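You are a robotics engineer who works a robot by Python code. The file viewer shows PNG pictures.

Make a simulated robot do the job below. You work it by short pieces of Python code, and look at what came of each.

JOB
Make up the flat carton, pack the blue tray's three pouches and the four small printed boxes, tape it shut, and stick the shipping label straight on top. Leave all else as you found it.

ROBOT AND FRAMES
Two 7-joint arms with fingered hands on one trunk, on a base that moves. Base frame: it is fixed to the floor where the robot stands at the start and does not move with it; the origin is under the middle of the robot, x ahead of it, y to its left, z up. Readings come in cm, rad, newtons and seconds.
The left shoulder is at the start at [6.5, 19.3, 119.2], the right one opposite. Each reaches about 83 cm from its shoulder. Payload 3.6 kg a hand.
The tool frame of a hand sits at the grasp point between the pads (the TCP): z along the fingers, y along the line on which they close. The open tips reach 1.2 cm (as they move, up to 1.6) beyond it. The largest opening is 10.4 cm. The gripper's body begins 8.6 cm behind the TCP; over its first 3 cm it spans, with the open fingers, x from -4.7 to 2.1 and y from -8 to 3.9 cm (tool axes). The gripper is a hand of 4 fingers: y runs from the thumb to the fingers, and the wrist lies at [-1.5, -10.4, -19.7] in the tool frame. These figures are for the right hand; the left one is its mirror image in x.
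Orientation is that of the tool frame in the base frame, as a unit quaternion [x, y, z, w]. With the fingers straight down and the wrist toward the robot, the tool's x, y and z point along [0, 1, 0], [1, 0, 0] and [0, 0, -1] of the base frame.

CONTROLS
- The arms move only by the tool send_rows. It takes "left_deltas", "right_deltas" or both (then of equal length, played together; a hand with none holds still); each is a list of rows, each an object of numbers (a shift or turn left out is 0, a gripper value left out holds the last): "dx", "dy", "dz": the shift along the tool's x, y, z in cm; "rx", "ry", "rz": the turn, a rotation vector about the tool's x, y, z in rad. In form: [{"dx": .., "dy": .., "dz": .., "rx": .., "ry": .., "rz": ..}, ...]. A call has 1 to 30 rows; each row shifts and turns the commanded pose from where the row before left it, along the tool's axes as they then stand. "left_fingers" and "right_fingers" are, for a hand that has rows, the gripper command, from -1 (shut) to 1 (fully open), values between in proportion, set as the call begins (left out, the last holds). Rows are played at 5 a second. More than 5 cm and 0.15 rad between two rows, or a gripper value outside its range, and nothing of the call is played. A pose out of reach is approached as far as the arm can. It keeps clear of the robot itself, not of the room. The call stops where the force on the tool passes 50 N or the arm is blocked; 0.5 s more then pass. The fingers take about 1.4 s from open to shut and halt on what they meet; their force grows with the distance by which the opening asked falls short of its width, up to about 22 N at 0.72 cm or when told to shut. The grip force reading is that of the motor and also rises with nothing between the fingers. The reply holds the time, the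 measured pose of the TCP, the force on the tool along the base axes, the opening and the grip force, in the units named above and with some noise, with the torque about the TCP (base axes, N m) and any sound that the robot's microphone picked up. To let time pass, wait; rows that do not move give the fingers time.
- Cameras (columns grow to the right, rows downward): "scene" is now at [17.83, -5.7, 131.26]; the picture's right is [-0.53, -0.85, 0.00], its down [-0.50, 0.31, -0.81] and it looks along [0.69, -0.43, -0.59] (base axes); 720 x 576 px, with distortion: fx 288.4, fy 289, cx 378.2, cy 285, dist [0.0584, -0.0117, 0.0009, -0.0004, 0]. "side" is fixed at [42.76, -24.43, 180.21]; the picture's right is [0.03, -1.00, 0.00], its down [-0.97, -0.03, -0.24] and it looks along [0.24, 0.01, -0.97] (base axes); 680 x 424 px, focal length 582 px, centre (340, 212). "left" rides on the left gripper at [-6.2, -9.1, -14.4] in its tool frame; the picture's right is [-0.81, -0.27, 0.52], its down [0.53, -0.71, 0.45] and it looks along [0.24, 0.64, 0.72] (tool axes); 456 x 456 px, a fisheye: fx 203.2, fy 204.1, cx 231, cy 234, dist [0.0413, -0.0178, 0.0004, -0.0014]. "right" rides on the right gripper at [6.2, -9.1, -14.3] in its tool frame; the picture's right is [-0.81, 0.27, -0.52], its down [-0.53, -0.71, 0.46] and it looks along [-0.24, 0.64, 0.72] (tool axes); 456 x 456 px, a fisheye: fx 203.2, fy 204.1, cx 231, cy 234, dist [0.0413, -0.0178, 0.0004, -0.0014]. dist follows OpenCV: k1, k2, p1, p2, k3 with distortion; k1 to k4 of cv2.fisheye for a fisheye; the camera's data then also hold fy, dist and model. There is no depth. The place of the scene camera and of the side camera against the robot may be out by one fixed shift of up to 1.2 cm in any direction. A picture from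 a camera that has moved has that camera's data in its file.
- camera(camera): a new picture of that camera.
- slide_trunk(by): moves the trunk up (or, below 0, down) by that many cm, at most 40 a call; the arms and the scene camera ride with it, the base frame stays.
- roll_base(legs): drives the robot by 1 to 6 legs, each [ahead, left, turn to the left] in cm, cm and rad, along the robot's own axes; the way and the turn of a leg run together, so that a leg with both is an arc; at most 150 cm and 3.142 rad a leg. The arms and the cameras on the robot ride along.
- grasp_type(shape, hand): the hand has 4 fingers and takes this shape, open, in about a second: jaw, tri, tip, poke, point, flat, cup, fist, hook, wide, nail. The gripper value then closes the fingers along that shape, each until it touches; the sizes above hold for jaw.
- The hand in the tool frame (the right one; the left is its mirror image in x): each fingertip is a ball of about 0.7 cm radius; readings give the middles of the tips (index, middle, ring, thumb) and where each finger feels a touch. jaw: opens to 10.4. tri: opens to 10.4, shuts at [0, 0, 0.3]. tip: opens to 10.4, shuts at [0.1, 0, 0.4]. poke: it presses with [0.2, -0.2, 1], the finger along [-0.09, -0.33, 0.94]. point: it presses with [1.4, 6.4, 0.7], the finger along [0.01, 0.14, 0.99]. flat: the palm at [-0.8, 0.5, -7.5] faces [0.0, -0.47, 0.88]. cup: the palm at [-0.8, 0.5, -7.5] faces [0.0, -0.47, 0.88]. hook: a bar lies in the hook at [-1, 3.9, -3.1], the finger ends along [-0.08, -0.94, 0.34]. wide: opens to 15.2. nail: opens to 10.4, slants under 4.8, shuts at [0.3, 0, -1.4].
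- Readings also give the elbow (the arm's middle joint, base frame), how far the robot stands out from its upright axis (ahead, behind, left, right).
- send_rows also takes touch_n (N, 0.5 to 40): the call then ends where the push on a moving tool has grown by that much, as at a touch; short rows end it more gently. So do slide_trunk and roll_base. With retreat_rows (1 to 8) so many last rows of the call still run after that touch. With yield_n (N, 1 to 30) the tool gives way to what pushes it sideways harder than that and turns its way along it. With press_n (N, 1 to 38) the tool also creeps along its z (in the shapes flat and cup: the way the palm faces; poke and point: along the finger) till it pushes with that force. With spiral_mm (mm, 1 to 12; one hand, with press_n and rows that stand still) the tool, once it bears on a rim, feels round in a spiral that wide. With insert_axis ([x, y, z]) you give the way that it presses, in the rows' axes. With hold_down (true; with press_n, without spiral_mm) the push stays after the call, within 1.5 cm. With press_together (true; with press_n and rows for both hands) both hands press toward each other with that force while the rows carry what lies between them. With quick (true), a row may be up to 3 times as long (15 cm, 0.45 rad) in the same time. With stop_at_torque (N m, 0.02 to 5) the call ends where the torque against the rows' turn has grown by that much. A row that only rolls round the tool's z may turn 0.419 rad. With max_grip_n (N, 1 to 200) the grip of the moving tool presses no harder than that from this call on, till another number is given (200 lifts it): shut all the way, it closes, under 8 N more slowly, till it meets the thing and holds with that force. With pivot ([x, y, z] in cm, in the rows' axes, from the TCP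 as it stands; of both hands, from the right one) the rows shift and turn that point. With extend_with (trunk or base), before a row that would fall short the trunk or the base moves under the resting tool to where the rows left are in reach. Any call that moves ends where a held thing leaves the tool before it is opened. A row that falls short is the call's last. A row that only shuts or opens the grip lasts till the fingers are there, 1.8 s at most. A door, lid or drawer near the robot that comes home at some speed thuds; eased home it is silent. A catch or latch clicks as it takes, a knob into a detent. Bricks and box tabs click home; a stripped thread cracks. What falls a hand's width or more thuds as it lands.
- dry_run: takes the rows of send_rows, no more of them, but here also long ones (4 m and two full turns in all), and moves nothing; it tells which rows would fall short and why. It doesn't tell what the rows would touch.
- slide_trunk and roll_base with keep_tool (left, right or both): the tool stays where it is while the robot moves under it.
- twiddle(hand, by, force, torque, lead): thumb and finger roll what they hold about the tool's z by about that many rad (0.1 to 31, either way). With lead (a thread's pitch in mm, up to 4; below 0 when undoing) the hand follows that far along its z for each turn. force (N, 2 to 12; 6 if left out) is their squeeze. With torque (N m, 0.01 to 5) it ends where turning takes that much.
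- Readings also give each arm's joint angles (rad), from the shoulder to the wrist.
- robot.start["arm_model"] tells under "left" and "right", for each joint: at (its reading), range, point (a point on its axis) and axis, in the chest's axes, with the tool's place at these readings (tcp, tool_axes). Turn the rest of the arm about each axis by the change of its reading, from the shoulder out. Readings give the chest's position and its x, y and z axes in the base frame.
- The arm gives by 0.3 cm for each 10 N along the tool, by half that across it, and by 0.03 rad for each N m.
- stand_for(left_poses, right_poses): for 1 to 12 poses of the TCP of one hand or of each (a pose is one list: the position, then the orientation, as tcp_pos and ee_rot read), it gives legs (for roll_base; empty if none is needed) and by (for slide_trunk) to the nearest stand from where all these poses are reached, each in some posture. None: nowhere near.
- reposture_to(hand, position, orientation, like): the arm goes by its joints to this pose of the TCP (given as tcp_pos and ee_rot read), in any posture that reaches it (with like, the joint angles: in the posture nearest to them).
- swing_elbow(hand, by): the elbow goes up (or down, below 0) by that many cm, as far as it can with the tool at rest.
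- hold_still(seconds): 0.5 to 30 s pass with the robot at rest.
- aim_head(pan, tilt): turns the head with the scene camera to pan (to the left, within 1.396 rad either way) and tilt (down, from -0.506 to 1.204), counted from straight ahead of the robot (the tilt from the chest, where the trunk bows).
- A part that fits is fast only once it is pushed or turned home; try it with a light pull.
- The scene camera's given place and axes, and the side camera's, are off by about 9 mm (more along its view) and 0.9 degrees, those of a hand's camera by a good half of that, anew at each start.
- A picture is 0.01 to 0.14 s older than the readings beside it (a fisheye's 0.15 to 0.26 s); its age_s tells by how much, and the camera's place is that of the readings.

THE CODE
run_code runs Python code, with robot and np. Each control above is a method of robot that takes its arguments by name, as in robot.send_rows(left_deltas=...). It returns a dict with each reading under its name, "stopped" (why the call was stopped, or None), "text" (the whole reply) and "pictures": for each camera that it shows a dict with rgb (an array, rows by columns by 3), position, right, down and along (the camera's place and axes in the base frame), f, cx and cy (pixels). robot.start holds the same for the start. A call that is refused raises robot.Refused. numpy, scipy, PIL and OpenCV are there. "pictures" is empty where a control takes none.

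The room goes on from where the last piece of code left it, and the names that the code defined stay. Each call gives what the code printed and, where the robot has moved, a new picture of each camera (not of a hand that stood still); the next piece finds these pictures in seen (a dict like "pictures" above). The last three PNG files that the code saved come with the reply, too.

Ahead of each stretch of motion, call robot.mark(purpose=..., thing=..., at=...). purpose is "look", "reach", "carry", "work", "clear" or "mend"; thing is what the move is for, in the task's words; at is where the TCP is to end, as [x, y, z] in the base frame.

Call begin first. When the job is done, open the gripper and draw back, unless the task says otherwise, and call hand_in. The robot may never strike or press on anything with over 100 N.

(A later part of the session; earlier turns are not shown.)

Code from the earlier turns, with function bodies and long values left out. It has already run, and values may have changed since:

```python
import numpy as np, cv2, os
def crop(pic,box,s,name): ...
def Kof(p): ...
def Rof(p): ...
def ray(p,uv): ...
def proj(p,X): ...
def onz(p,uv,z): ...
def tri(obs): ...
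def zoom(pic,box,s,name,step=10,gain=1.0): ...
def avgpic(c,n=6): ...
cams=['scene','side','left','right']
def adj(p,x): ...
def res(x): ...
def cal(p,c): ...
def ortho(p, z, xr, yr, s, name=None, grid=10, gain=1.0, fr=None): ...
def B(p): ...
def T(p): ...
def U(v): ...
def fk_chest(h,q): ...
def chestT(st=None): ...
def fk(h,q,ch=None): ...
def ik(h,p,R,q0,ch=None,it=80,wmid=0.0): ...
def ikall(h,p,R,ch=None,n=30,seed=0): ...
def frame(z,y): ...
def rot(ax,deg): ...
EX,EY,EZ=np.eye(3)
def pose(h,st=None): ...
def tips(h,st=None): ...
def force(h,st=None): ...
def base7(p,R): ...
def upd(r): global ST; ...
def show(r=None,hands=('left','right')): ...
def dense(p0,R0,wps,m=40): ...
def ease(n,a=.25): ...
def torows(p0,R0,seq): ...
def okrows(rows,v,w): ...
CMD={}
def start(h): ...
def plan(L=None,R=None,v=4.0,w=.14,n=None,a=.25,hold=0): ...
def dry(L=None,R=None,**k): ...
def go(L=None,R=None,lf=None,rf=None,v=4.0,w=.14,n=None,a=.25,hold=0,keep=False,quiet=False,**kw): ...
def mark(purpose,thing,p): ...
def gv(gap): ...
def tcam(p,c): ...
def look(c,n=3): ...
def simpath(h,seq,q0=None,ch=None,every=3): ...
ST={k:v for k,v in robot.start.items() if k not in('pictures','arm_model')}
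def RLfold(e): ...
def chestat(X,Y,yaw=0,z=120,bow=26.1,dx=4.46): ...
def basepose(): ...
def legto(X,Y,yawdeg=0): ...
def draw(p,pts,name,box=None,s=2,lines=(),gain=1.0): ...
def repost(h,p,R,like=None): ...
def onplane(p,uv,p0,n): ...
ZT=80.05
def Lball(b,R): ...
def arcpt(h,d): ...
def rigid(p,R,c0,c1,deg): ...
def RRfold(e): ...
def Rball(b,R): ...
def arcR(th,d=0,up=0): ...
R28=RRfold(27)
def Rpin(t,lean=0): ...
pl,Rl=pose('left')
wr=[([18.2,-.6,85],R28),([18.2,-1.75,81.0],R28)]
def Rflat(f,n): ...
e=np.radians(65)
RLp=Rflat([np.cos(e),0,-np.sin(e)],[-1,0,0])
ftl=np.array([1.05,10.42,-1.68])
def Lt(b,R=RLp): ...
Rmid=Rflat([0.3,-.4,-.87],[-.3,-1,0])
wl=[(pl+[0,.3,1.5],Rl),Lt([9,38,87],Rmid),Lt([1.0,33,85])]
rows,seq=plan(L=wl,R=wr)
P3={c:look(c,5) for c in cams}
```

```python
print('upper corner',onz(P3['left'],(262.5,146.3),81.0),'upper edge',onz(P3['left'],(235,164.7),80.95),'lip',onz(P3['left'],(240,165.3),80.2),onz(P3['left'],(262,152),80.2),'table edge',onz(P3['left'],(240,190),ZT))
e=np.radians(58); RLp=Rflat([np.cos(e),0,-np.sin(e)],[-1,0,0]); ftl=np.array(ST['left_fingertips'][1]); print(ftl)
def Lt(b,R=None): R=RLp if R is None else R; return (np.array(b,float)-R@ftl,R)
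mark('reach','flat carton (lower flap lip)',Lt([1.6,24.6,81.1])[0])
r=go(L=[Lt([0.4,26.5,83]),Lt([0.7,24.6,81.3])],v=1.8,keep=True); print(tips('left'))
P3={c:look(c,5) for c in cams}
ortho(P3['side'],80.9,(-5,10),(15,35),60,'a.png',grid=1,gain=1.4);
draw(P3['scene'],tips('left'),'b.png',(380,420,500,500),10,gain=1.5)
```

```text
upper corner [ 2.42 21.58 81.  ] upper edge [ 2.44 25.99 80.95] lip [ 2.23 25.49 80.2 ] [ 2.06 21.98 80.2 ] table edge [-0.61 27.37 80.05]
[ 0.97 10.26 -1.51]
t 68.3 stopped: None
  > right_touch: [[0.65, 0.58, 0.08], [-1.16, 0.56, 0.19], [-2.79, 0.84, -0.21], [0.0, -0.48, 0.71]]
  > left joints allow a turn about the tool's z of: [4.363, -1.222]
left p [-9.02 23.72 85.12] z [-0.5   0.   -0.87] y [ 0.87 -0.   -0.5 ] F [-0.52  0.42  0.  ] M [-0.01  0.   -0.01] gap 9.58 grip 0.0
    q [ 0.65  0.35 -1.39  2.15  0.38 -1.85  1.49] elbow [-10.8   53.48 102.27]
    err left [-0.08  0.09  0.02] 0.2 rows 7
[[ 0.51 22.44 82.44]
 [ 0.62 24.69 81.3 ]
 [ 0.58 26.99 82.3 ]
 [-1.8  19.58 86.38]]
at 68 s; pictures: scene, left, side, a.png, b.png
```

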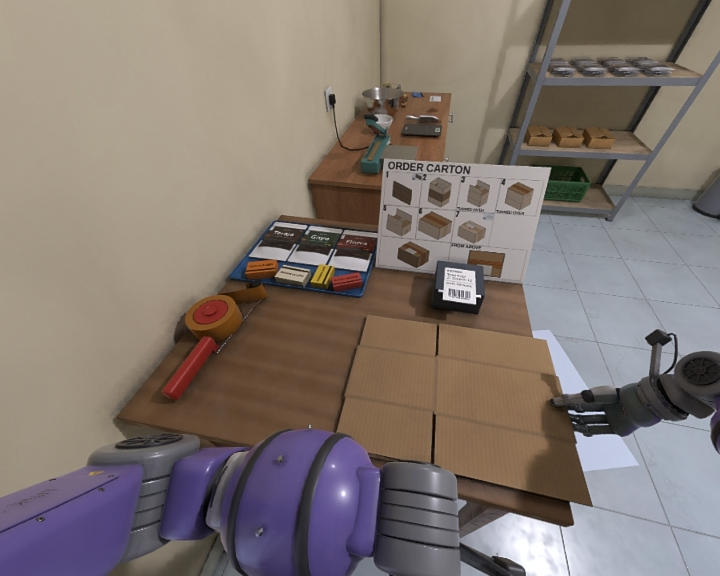

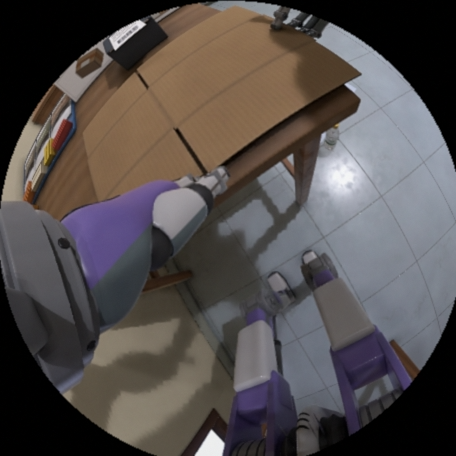

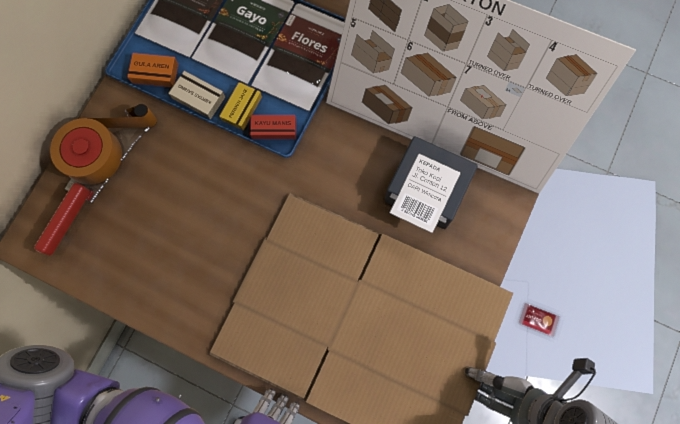

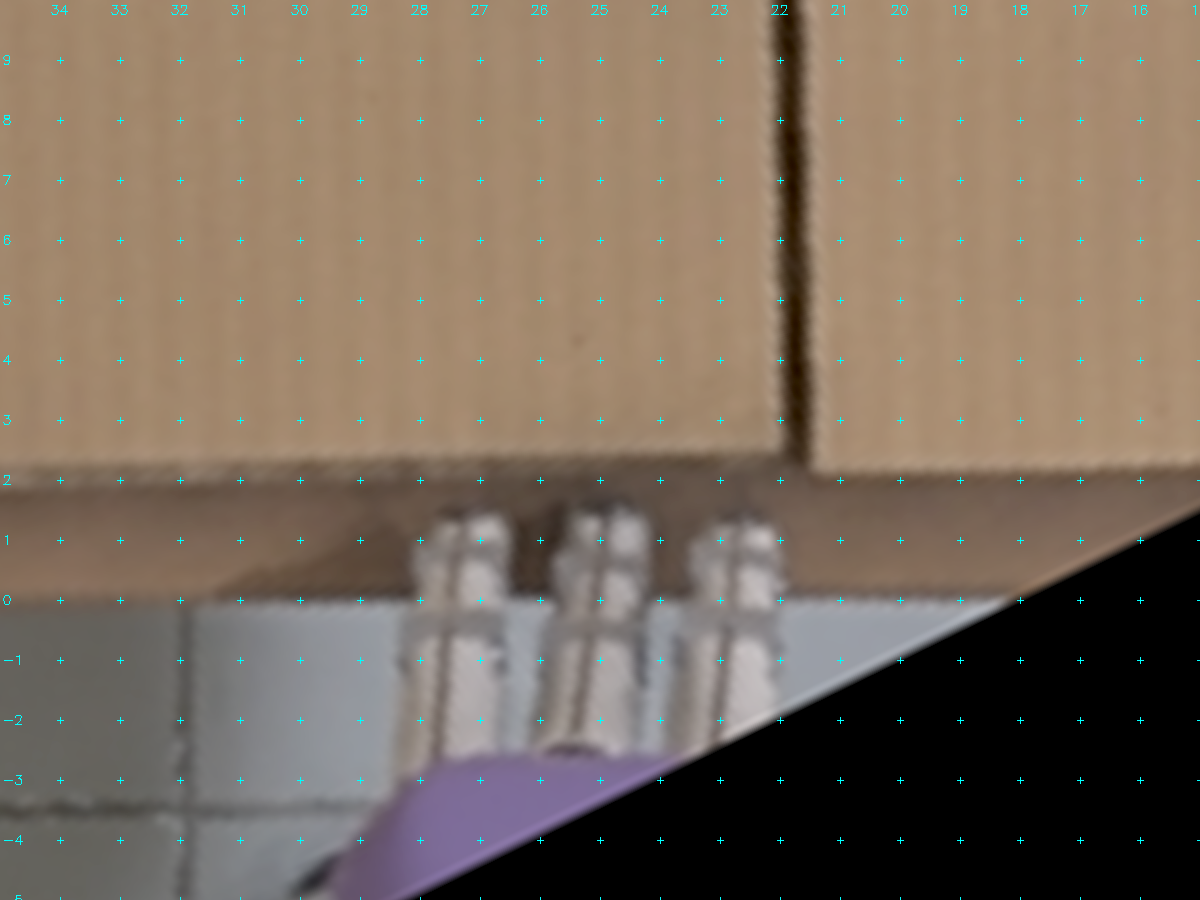

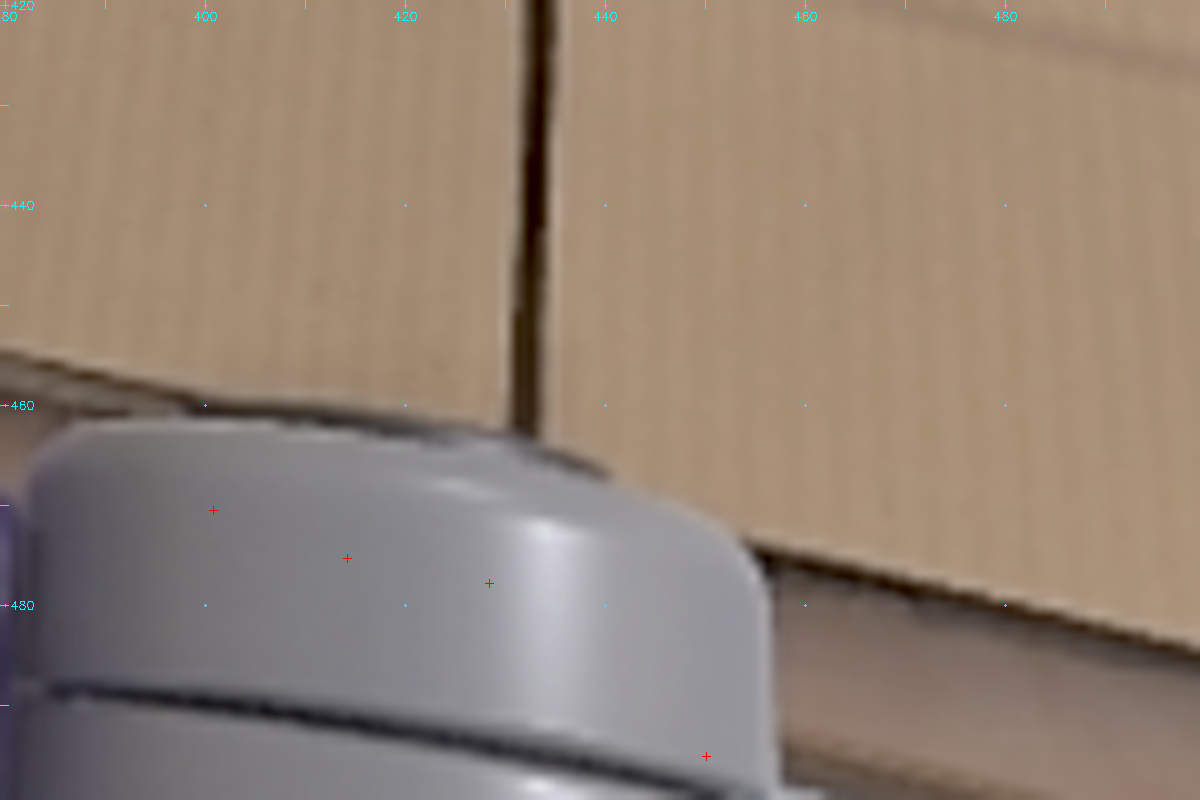

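```python
mark('work','flat carton (pin the lower flap)',Lt([1.5,24.6,81.0])[0])
pl,Rl=CMD['left']
r=go(L=[(pl+[.82,0,-.1],Rl)],v=.3,keep=True); print(tips('left')[1])
r=go(L=[(pl+[.82,0,-1.0],Rl)],v=.12,a=0,touch_n=6); print(tips('left')[1])
def touches(h):
    p,R=pose(h); t=r.get(h+'_touch'); print(t)
    if t is not None:
        for v in t:
            if isinstance(v,(list,tuple,np.ndarray)) and len(v)==3: print('  touch at',p+R@np.array(v,float))
touches('left')
P3={c:look(c,5) for c in cams}
ortho(P3['side'],80.9,(-5,10),(15,35),60,'a.png',grid=1,gain=1.4);
```

```text
t 69.3 stopped: None
  > right_touch: [[0.51, 0.58, 0.15], [-1.15, 0.55, 0.19], [-2.81, 0.79, -0.18], [0.03, -0.45, 0.58]]
  > left joints allow a turn about the tool's z of: [4.363, -1.396]
left p [-8.22 23.75 85.07] z [-0.5   0.   -0.87] y [ 0.87 -0.   -0.5 ] F [-1.12  0.03 -1.4 ] M [ 0.03  0.   -0.02] gap 9.58 grip 0.1
    q [ 0.66  0.35 -1.38  2.14  0.39 -1.84  1.48] elbow [-10.52  53.59 102.29]
    err left [-0.09  0.12  0.07] 0.2 rows 4
[ 1.42 24.71 81.24]
t 71.7 stopped: stopped in row 8 (left hand): the force on the tool changed by as much as was asked; the commanded pose now lies on the row's line, as far along as the tool got
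  > left_touch: [-, [1.02, 11.19, -1.8], -, -]
  > right_touch: [[0.61, 0.47, 0.13], [-1.1, 0.48, 0.24], -, [0.0, -0.58, 0.59]]
  > left joints allow a turn about the tool's z of: [4.363, -1.396]
  > stopped in row 8 (left hand): the force on the tool changed by as much as was asked; the commanded pose now lies on the row's line, as far along as the tool got
left p [-8.14 23.69 84.15] z [-0.49  0.   -0.87] y [ 0.87  0.01 -0.49] F [-0.97  1.86  2.4 ] M [ 0.08 -0.19  0.2 ] gap 9.58 grip 0.1
    q [ 0.65  0.35 -1.39  2.12  0.36 -1.82  1.48] elbow [-10.64  53.51 102.03]
    err left [-0.01  0.06  0.05] 0.9 rows 8
[ 2.13 24.94 80.78]
[None, [1.02, 11.19, -1.8], None, None]
  touch at [ 2.5  24.81 80.28]
at 72 s; pictures: scene, left, side, a.png
```

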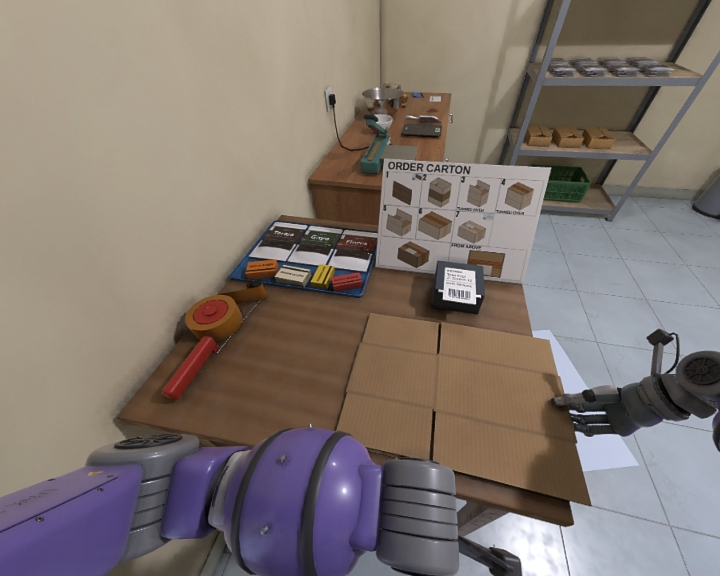

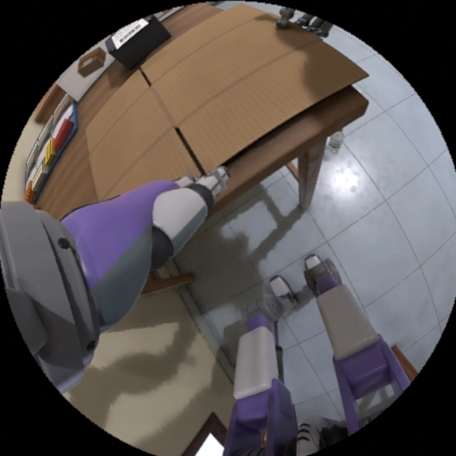

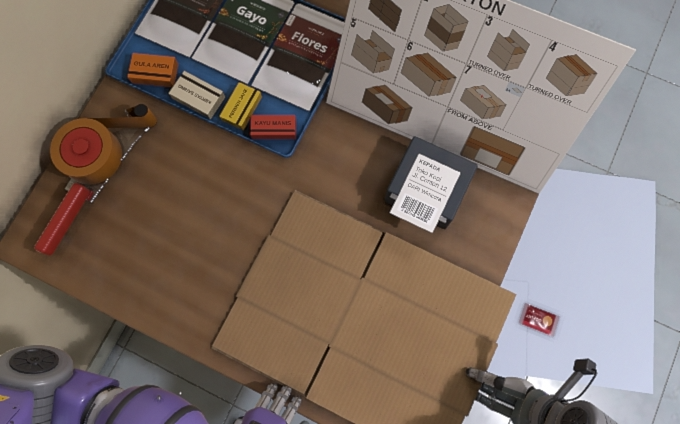

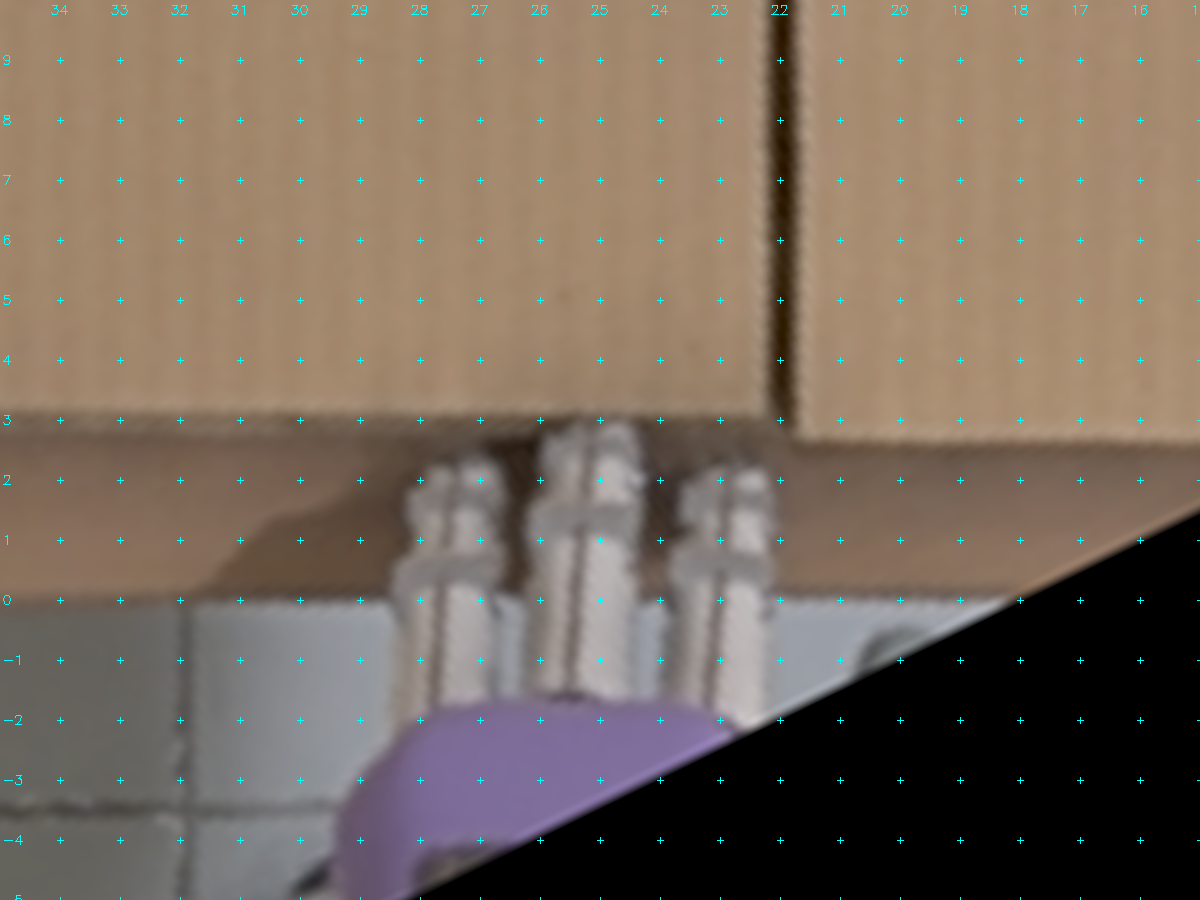

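```python
mark('work','flat carton (open it)',[18.2,-1,85])
pR0,RR0=pose('right'); pR0=pR0+[0,0,.1]
def arcP(th,e=27,d=0):
    t=np.radians(th); return (pR0+np.array([0,16.2*(1-np.cos(t))+d,16.2*np.sin(t)]),RRfold(e))
pl,Rl=pose('left')
r=go(L=[(pl+[0,0,-.15],Rl)],R=[arcP(5),arcP(14)],v=.8,keep=True,hold=2); print(tips('left')[1]); touches('left')
P3={c:look(c,3) for c in cams}
zoom(P3['left'],(120,40,400,260),4.5,'a.png',gain=1.4)
```

```text
t 73.7 stopped: None
  > left_mean force: [-2.12, 1.52, 4.28]
  > left_touch: [-, [1.04, 11.37, -1.96], -, -]
  > right_mean force: [0.57, -2.9, 0.15]
  > right_touch: [[0.51, 0.58, 0.16], [-1.13, 0.82, 0.3], [-2.79, 1.03, -0.14], [0.01, -0.6, 0.57]]
  > left joints allow a turn about the tool's z of: [4.363, -1.396]
  > right joints allow a turn about the tool's z of: [0.698, -1.92]
left p [-8.17 23.62 84.26] z [-0.49  0.   -0.87] y [ 0.87  0.   -0.49] F [-2.26  0.83  5.9 ] M [ 0.08 -0.38  0.08] gap 9.58 grip 0.1
    q [ 0.65  0.35 -1.39  2.12  0.37 -1.81  1.48] elbow [-10.64  53.51 102.03]
right p [18.24 -1.32 84.8 ] z [ 0.    0.89 -0.46] y [-0.   -0.46 -0.89] F [ 1.36 -2.46 -0.8 ] M [ 0.03 -0.12  0.02] gap 0.68 grip 4.0
    q [ 0.66  0.81 -0.53  1.23  1.37 -1.38  1.59] elbow [-11.22 -14.53 109.62]
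    err left [-0.03 -0.07  0.26] 0.3 rows 9
    err right [ 0.11 -0.12 -0.15] 0.2 rows 9
[ 2.17 24.74 80.8 ]
[None, [1.04, 11.37, -1.96], None, None]
  touch at [ 2.72 24.7  80.46]
at 74 s; pictures: scene, right, side, a.png
```

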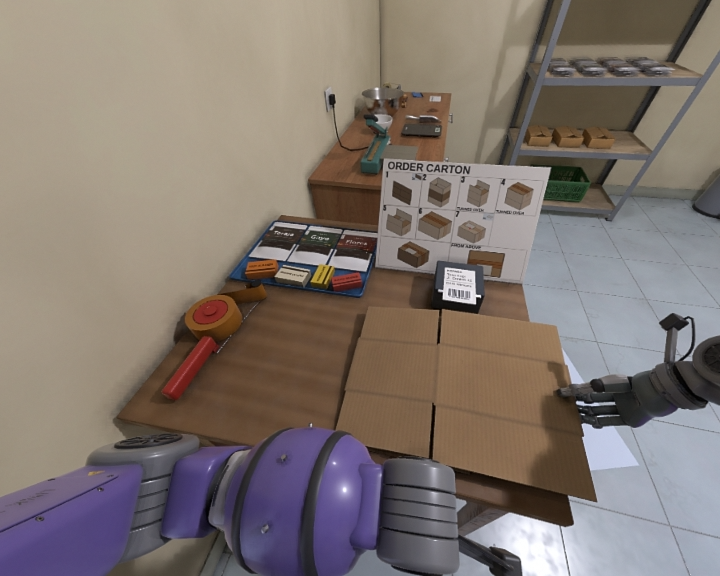

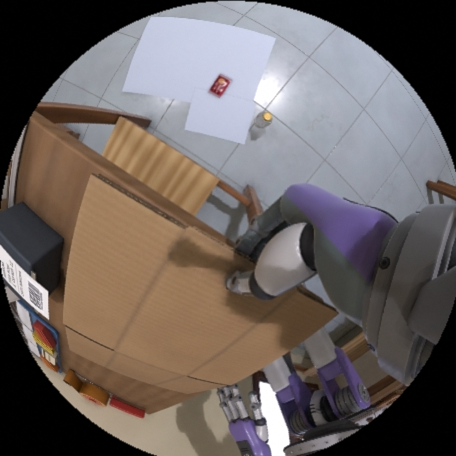

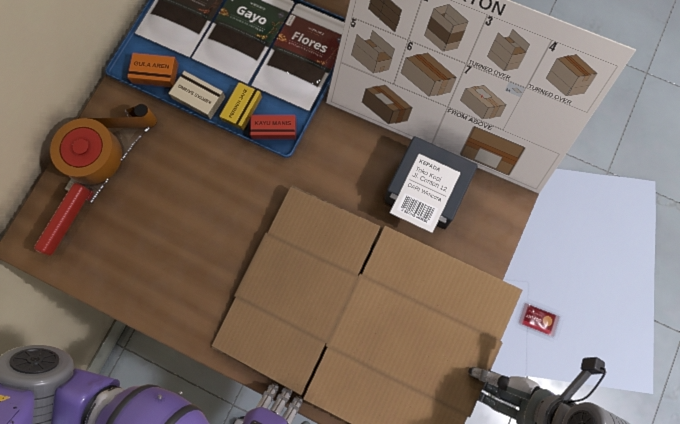

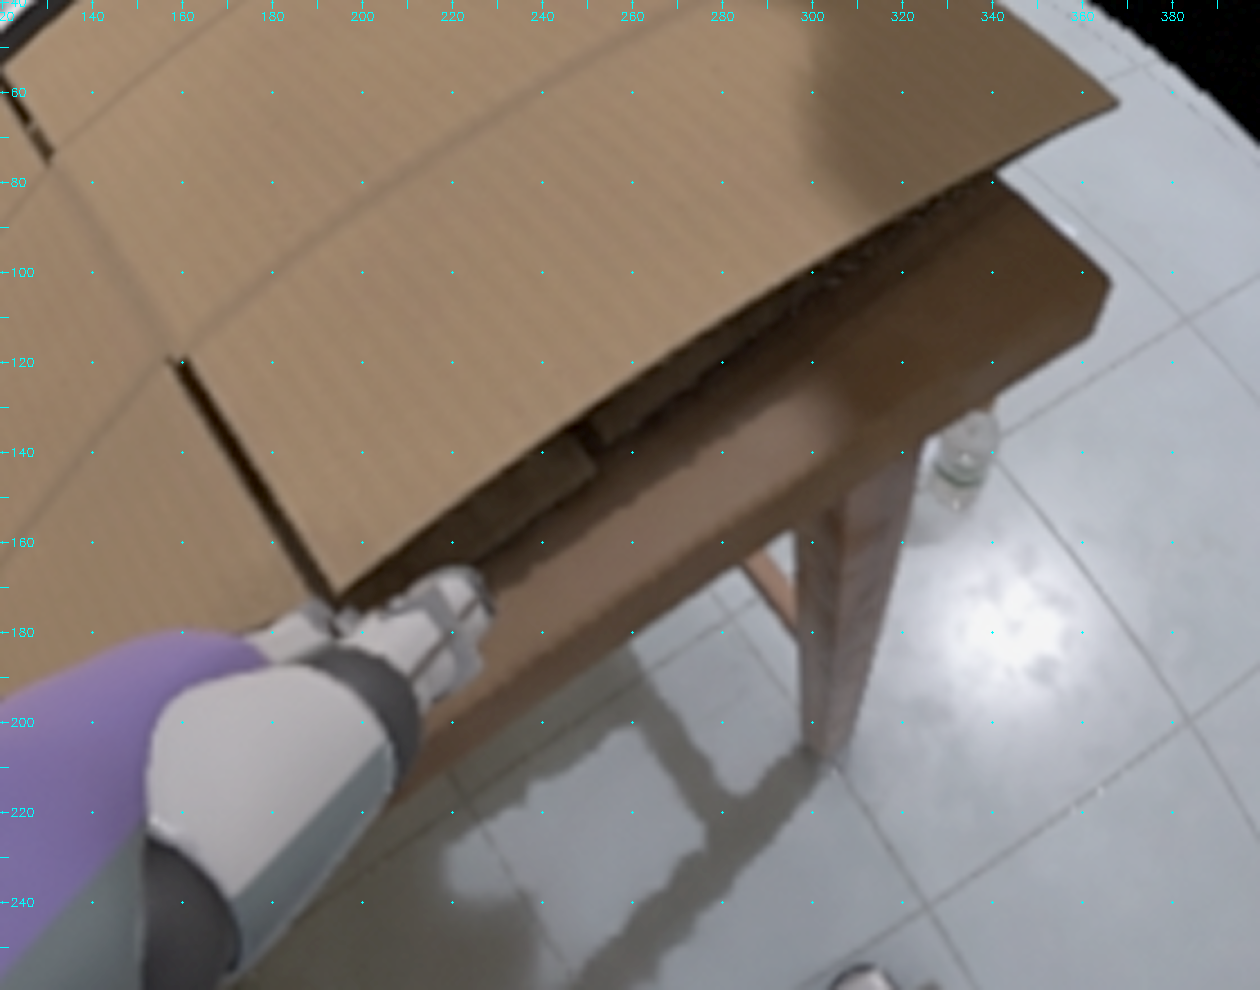

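```python
r=go(R=[arcP(20,27,.15),arcP(28,28,.25),arcP(36,30,.3)],v=.9,keep=True,hold=2,touch_n=10); show(None,['left']); print(tips('left')[1]); touches('left')
P3={c:look(c,3) for c in cams}
zoom(P3['left'],(60,20,400,260),3.8,'a.png',gain=1.4)
```

```text
t 77.3 stopped: None
  > left_mean force: [0.75, 2.07, 4.89]
  > left_touch: [-, [0.89, 11.42, -1.93], -, -]
  > right_mean force: [-0.05, -4.31, -1.03]
  > right_touch: [[0.63, 0.83, 0.49], [-1.04, 0.83, 0.53], [-2.77, 1.16, 0.13], [0.01, -0.89, 0.69]]
  > right joints allow a turn about the tool's z of: [1.222, -2.618]
right p [18.25  1.43 90.48] z [ 0.    0.87 -0.5 ] y [ 0.   -0.5  -0.87] F [ 1.61 -3.   -0.8 ] M [ 0.05 -0.12  0.04] gap 0.61 grip 3.9
    q [ 0.68  0.86 -0.52  1.49  1.33 -1.46  1.83] elbow [-11.62 -16.08 111.12]
    err right [ 0.13 -0.28 -0.07] 0.1 rows 11
left p [-7.98 23.52 84.16] z [-0.48  0.   -0.88] y [ 0.88  0.01 -0.48] F [-0.2   2.33  4.8 ] M [ 0.13 -0.54  0.2 ] gap 9.58 grip 0.0
    q [ 0.65  0.35 -1.39  2.12  0.36 -1.82  1.48] elbow [-10.64  53.51 102.03]
[ 2.25 24.83 80.78]
[None, [0.89, 11.42, -1.93], None, None]
  touch at [ 2.94 24.55 80.34]
at 77 s; pictures: scene, right, side, a.png
```

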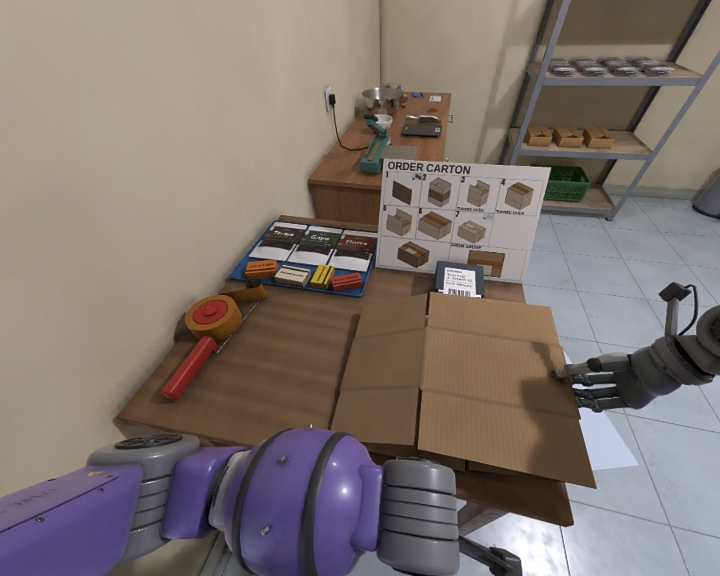

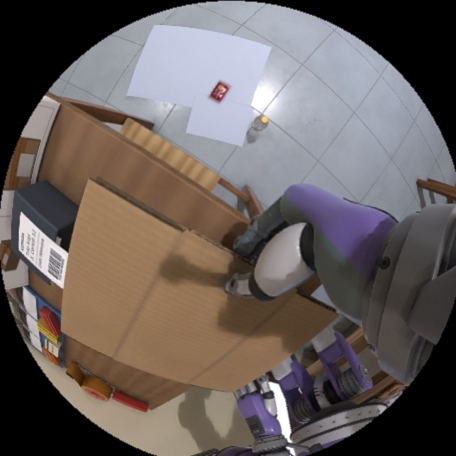

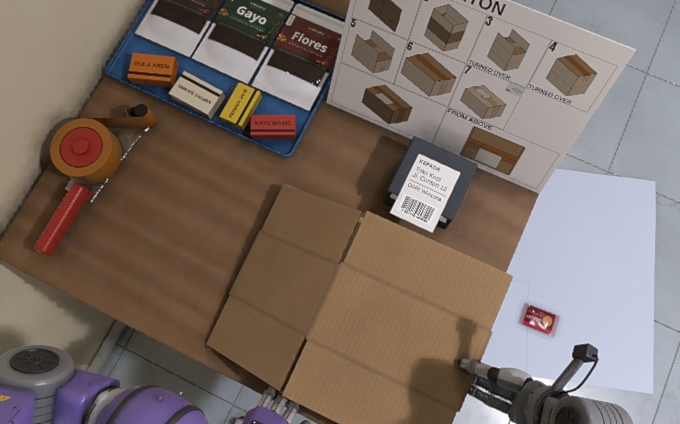

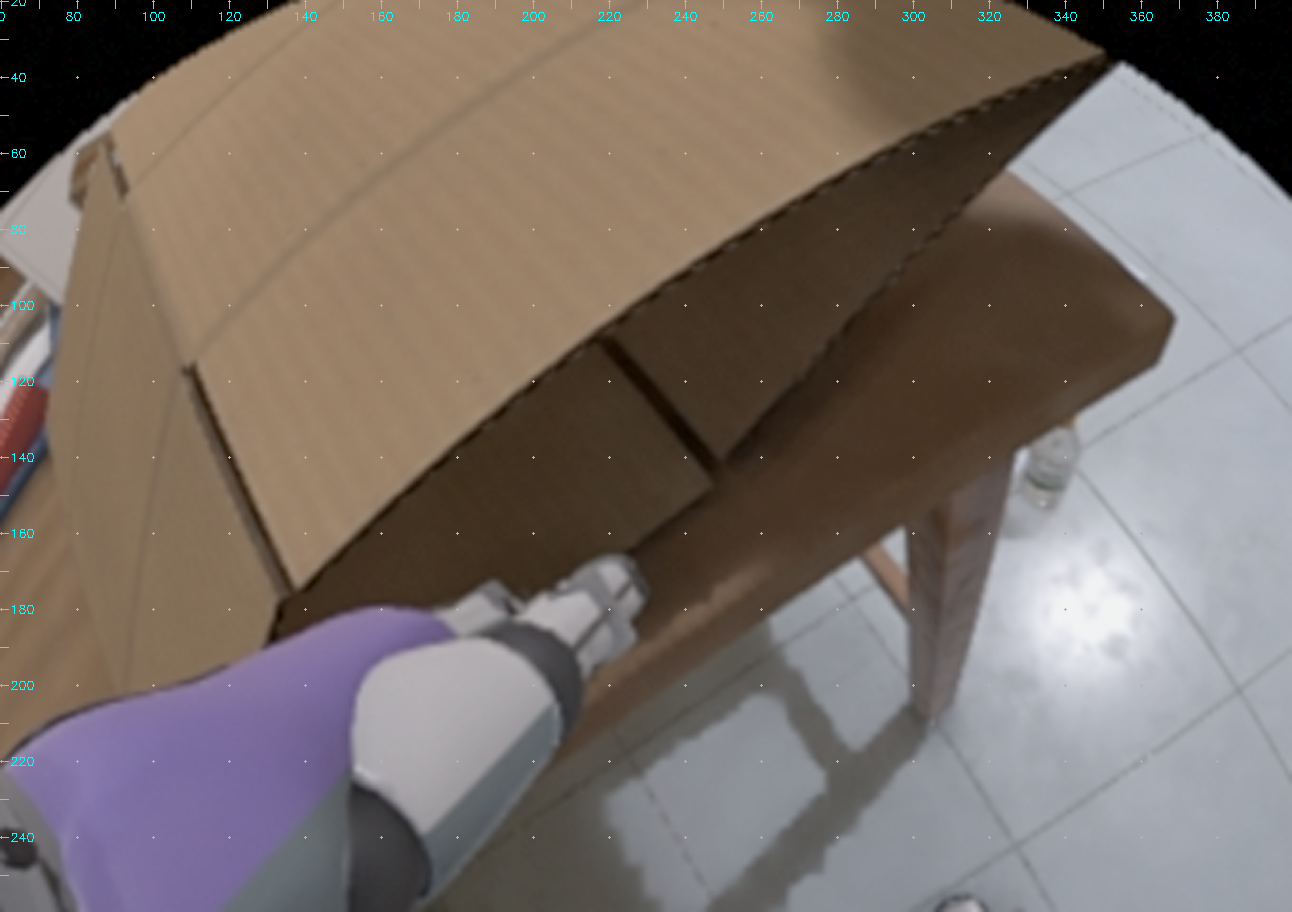

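```python
r=go(R=[arcP(45,32,.7),arcP(55,35,1.1),arcP(63,37,1.4)],v=1.0,keep=True,hold=2,touch_n=10); show(None,['left']); print(tips('left')[1]); touches('left')
P3={c:look(c,3) for c in cams}
zoom(P3['side'],(180,150,540,424),3.6,'a.png')
```

```text
t 81.4 stopped: None
  > left_mean force: [-0.57, 2.97, 5.57]
  > left_touch: [-, [0.83, 11.47, -1.77], -, -]
  > right_mean force: [0.61, -7.24, 5.11]
  > right_touch: [[0.61, 1.06, 0.73], [-1.19, 1.18, 0.94], [-2.79, 0.98, 0.38], [0.03, -1.47, 0.86]]
  > right joints allow a turn about the tool's z of: [1.396, -1.396]
right p [18.37  8.11 95.63] z [ 0.   0.8 -0.6] y [ 0.  -0.6 -0.8] F [ 3.37 -6.82  4.7 ] M [ 0.03 -0.07  0.04] gap 0.7 grip 4.6
    q [ 0.81  0.79 -0.6   1.73  1.2  -1.63  2.16] elbow [ -8.94 -14.27 111.04]
    err right [ 0.24 -0.45  0.17] 0.3 rows 13
left p [-8.11 23.76 84.17] z [-0.48 -0.   -0.88] y [ 0.88  0.01 -0.48] F [-1.83  1.58  5.8 ] M [ 0.12 -0.57  0.25] gap 9.58 grip 0.1
    q [ 0.65  0.35 -1.39  2.12  0.36 -1.82  1.48] elbow [-10.64  53.51 102.03]
[ 2.06 25.01 80.79]
[None, [0.83, 11.47, -1.77], None, None]
  touch at [ 2.78 24.73 80.2 ]
at 81 s; pictures: scene, right, side, a.png
```

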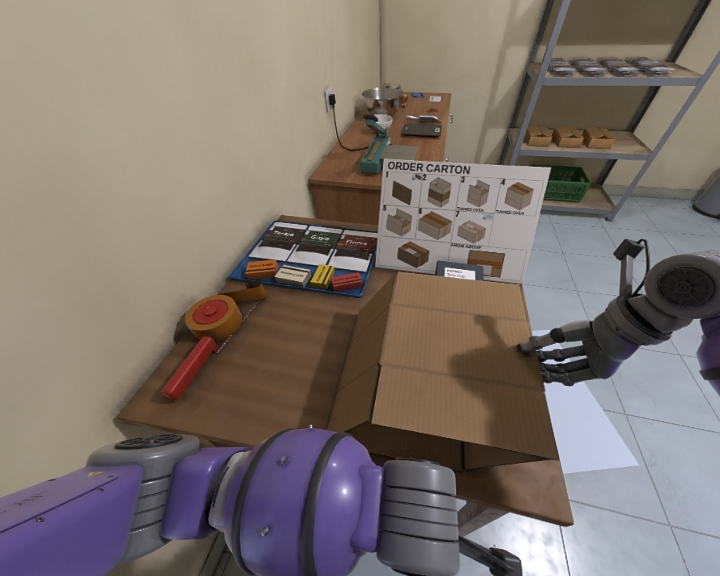

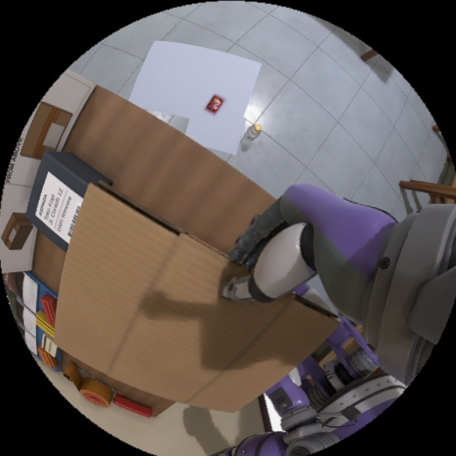

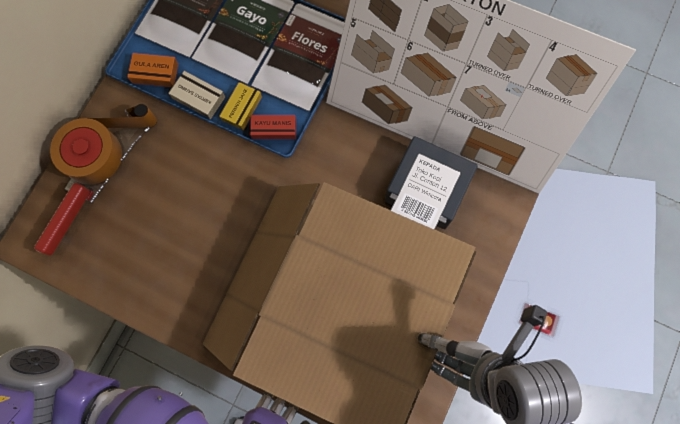

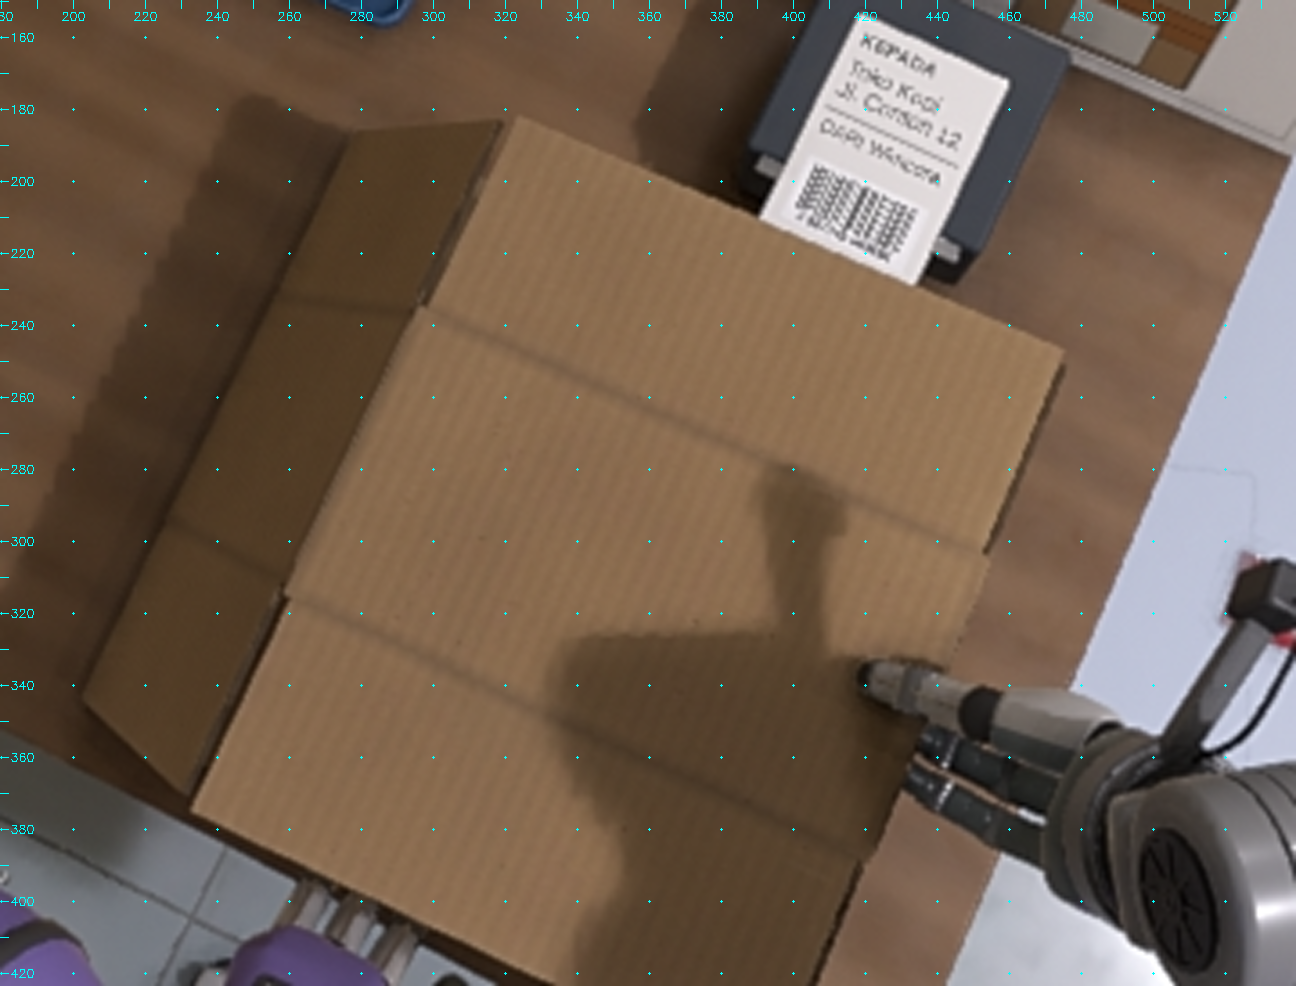

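```python
print(ST['right_fingertips'],tips('right'))
Sd,S=P3['side'],P3['scene']
for nm,uv in [('left fold near corner',(203,344)),('left fold near crease',(225.5,294)),('left fold far crease',(256,232)),('far corner',(277,186.5))]: print(nm,onz(Sd,uv,80.4))
zoom(S,(320,255,580,490),5,'a.png',gain=1.3)
for nm,a,b in [('top near-left',(233,374.5),(372,423)),('top far-left',(323,182),(398,272.5)),('top far-right',(474.5,246.5),(520,284)),('top crease NL',(259,315),(380,365)),]:
    print(nm,*tri([(Sd,a),(S,b)]))
```

```text
[[0.63, 1.53, 0.48], [-1.05, 1.61, 0.62], [-2.72, 1.58, 0.1], [-0.01, -1.86, 0.46]] [[19.01  7.57 94.12]
 [17.33  7.64 93.97]
 [15.65  7.25 94.3 ]
 [18.36  9.6  96.84]]
left fold near corner [ 2.72 41.08 80.4 ]
left fold near crease [11.73 41.73 80.4 ]
left fold far crease [23.63 42.16 80.4 ]
far corner [32.66 42.72 80.4 ]
top near-left [ 2.18 31.89 95.9 ] [0.08, 0.08]
top far-left [32.77 33.   96.74] [0.06, 0.06]
top far-right [33.47  8.69 97.45] [0.02, 0.02]
top crease NL [11.07 32.51 96.03] [0.11, 0.11]
at 81 s; pictures: a.png
```

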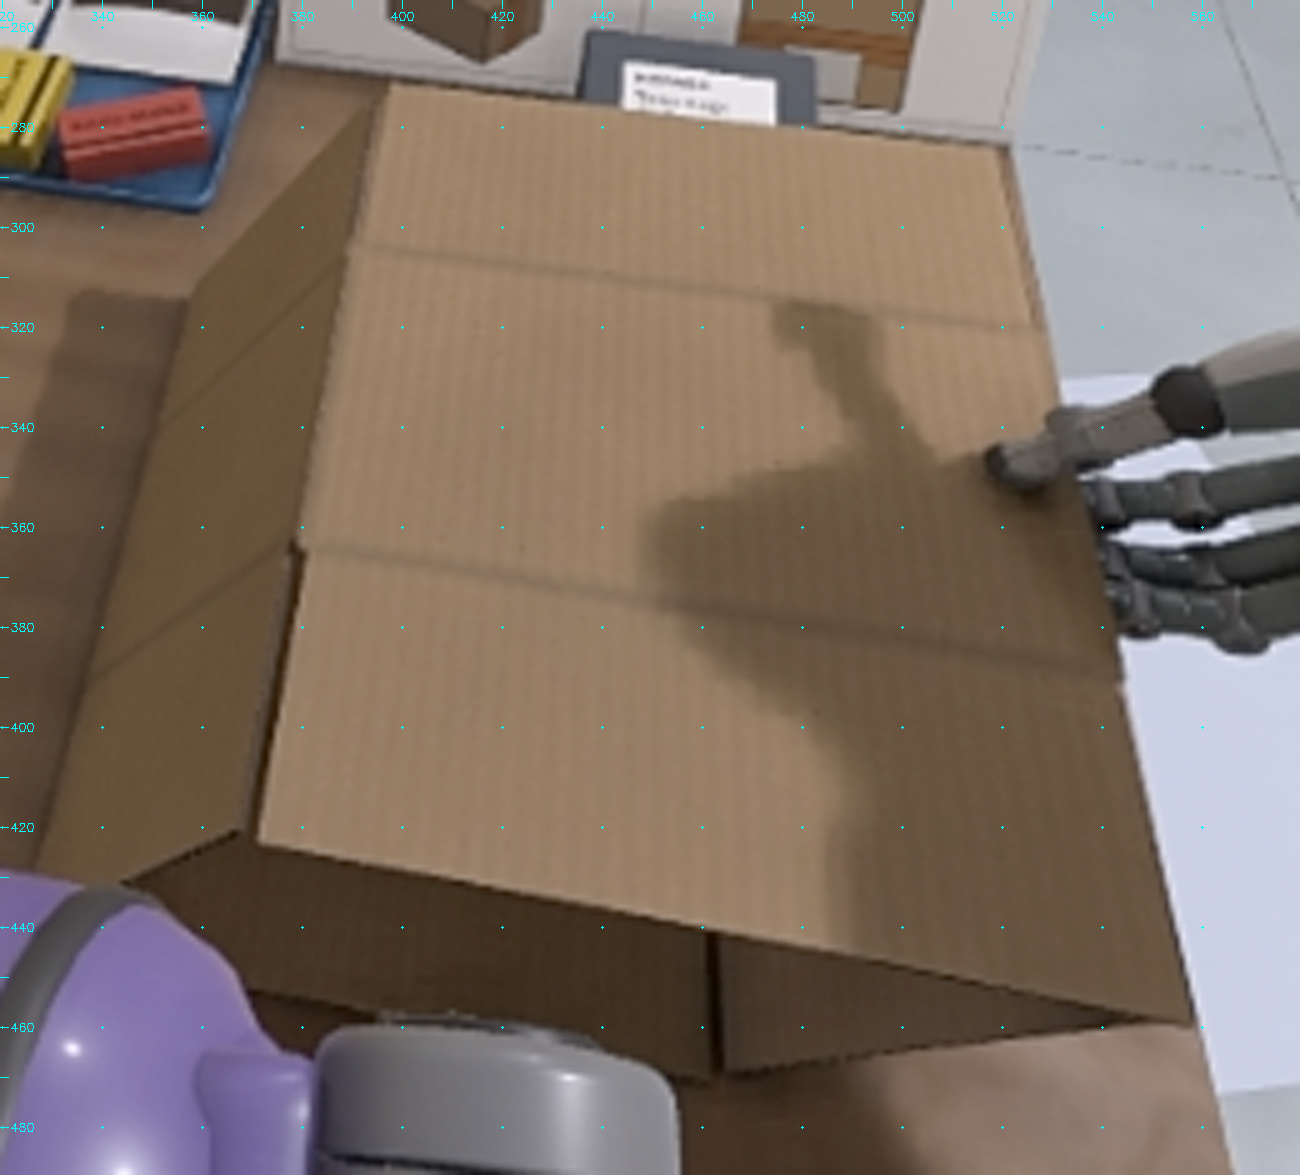

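```python
Yc,Zc=16.75,80.35
def arcQ(th,dr=0):
    t=np.radians(th); off=np.array([np.interp(th,[60,90,120,150],[.41,.25,0,-.2]),np.interp(th,[60,90,120,150],[-.37,-.15,.1,.2])])
    return (np.array([18.2,Yc-(18.1+dr)*np.cos(t)+off[0],Zc+(18.1+dr)*np.sin(t)+off[1]]),RRfold(np.interp(th,[60,90,120,150],[37,48,60,72])))
CMD.clear()
mark('work','flat carton (open it)',arcQ(100)[0])
r=go(R=[arcQ(t) for t in (68,76,84,92,100)],rf=gv(1.4),v=1.2,keep=True,hold=2,touch_n=12); show(None,['left']); print(tips('right')); touches('left')
P3={c:look(c,3) for c in cams}
```

```text
t 87.1 stopped: None
  > left_mean force: [0.87, 0.79, 4.3]
  > left_touch: [-, [0.79, 11.47, -1.84], -, -]
  > right_mean force: [1.23, -1.45, 3.97]
  > right_touch: [[0.63, 0.94, 0.87], [-1.44, 1.48, 1.23], -, [0.22, -1.68, 0.79]]
  > right joints allow a turn about the tool's z of: [0.524, -2.094]
right p [18.17 20.45 98.18] z [-0.    0.62 -0.79] y [ 0.   -0.79 -0.62] F [ 2.88 -0.98  3.4 ] M [ 0.05 -0.04  0.05] gap 1.74 grip 3.8
    q [ 1.13  0.51 -0.99  1.77  1.05 -1.85  2.6 ] elbow [  0.08  -5.99 113.2 ]
    err right [-0.03  0.39  0.07] 0.3 rows 15
left p [-7.85 23.71 84.17] z [-0.48  0.   -0.88] y [ 0.88  0.01 -0.48] F [-0.31  1.62  4.8 ] M [ 0.11 -0.53  0.16] gap 9.58 grip 0.1
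    q [ 0.65  0.35 -1.39  2.12  0.36 -1.81  1.48] elbow [-10.58  53.35 102.13]
[[18.81 19.57 97.01]
 [17.05 19.39 96.78]
 [15.54 19.26 97.22]
 [18.41 22.23 99.07]]
[None, [0.79, 11.47, -1.84], None, None]
  touch at [ 3.08 24.59 80.26]
at 87 s; pictures: scene, right, side
```

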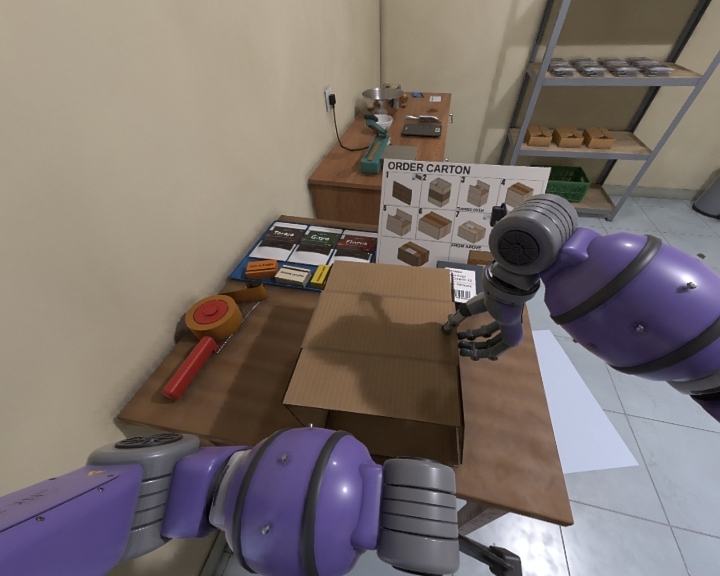

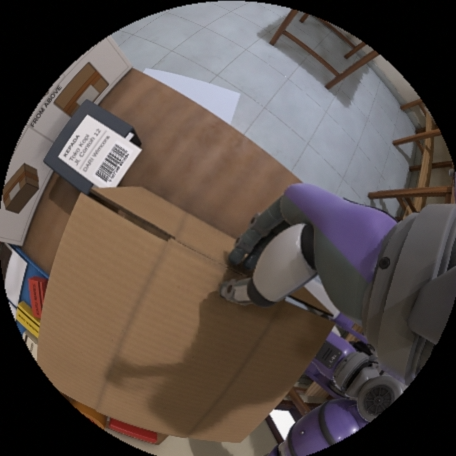

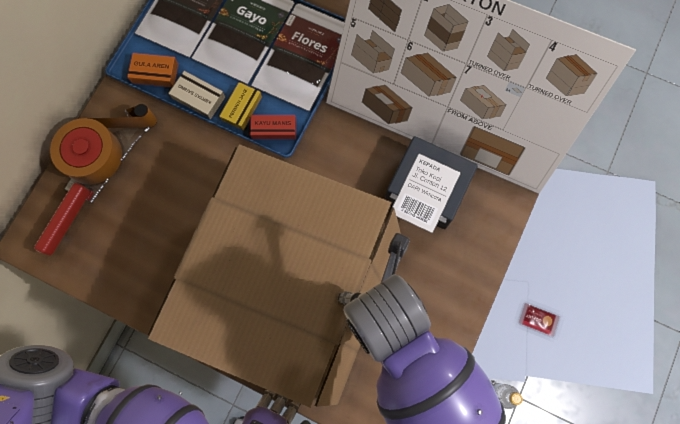

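```python
def arcE(th,e,dr=0): return (arcQ(th,dr)[0],RRfold(e))
r=go(R=[arcE(107,52),arcE(114,52)],v=1.2,keep=True,hold=2,touch_n=12)
mark('clear','flat carton',[18,8,101])
r=go(R=[arcE(105,50,.3),arcE(95,46,.6),arcE(85,40,1.0),arcE(72,30,3.0)],v=1.6,keep=True,hold=1); show(None,['left'])
P3={c:look(c,3) for c in cams}
zoom(P3['side'],(130,130,490,424),3.6,'a.png')
zoom(P3['scene'],(270,240,560,490),4.5,'b.png',gain=1.3)
```

```text
t 89.8 stopped: None
  > left_mean force: [1.13, 0.88, 4.31]
  > left_touch: [-, [0.95, 11.38, -1.89], -, -]
  > right_mean force: [-0.39, 0.04, 2.41]
  > right_touch: [-, [-1.54, 1.24, 1.06], -, [-0.08, -1.19, 0.77]]
  > right joints allow a turn about the tool's z of: [0.524, -6.283]
right p [18.02 24.63 96.96] z [-0.    0.62 -0.79] y [-0.   -0.79 -0.62] F [-1.81  0.82  2.7 ] M [-0.   -0.02 -0.02] gap 1.59 grip 3.5
    q [ 1.13  0.39 -1.03  1.71  1.   -1.84  2.64] elbow [  0.92  -2.95 112.14]
    err right [-0.18  0.47  0.02] 0.2 rows 7
t 92.0 stopped: stopped in row 9 (right hand): the held thing left the tool; the commanded pose is now the measured one
  > right_touch: [-, [-1.52, 1.14, 1.23], -, -]
  > right joints allow a turn about the tool's z of: [0.873, -1.745]
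  > stopped in row 9 (right hand): the held thing left the tool; the commanded pose is now the measured one
right p [18.2  15.83 98.97] z [-0.    0.76 -0.64] y [-0.   -0.64 -0.76] F [-0.27  0.1  -0.5 ] M [ 0.02  0.01 -0.01] gap 1.58 grip 0.1
    q [ 1.02  0.7  -0.82  1.82  1.21 -1.69  2.43] elbow [ -4.32 -11.69 112.81]
    err right [-0.    5.26 -1.17] 10.1 rows 13
left p [-7.96 23.66 84.24] z [-0.48 -0.   -0.88] y [ 0.88  0.   -0.48] F [0.17 1.29 0.2 ] M [-0.01  0.    0.01] gap 9.58 grip 0.1
    q [ 0.65  0.35 -1.39  2.12  0.35 -1.81  1.48] elbow [-10.61  53.5  101.88]
at 92 s; pictures: scene, right, side, a.png, b.png
```

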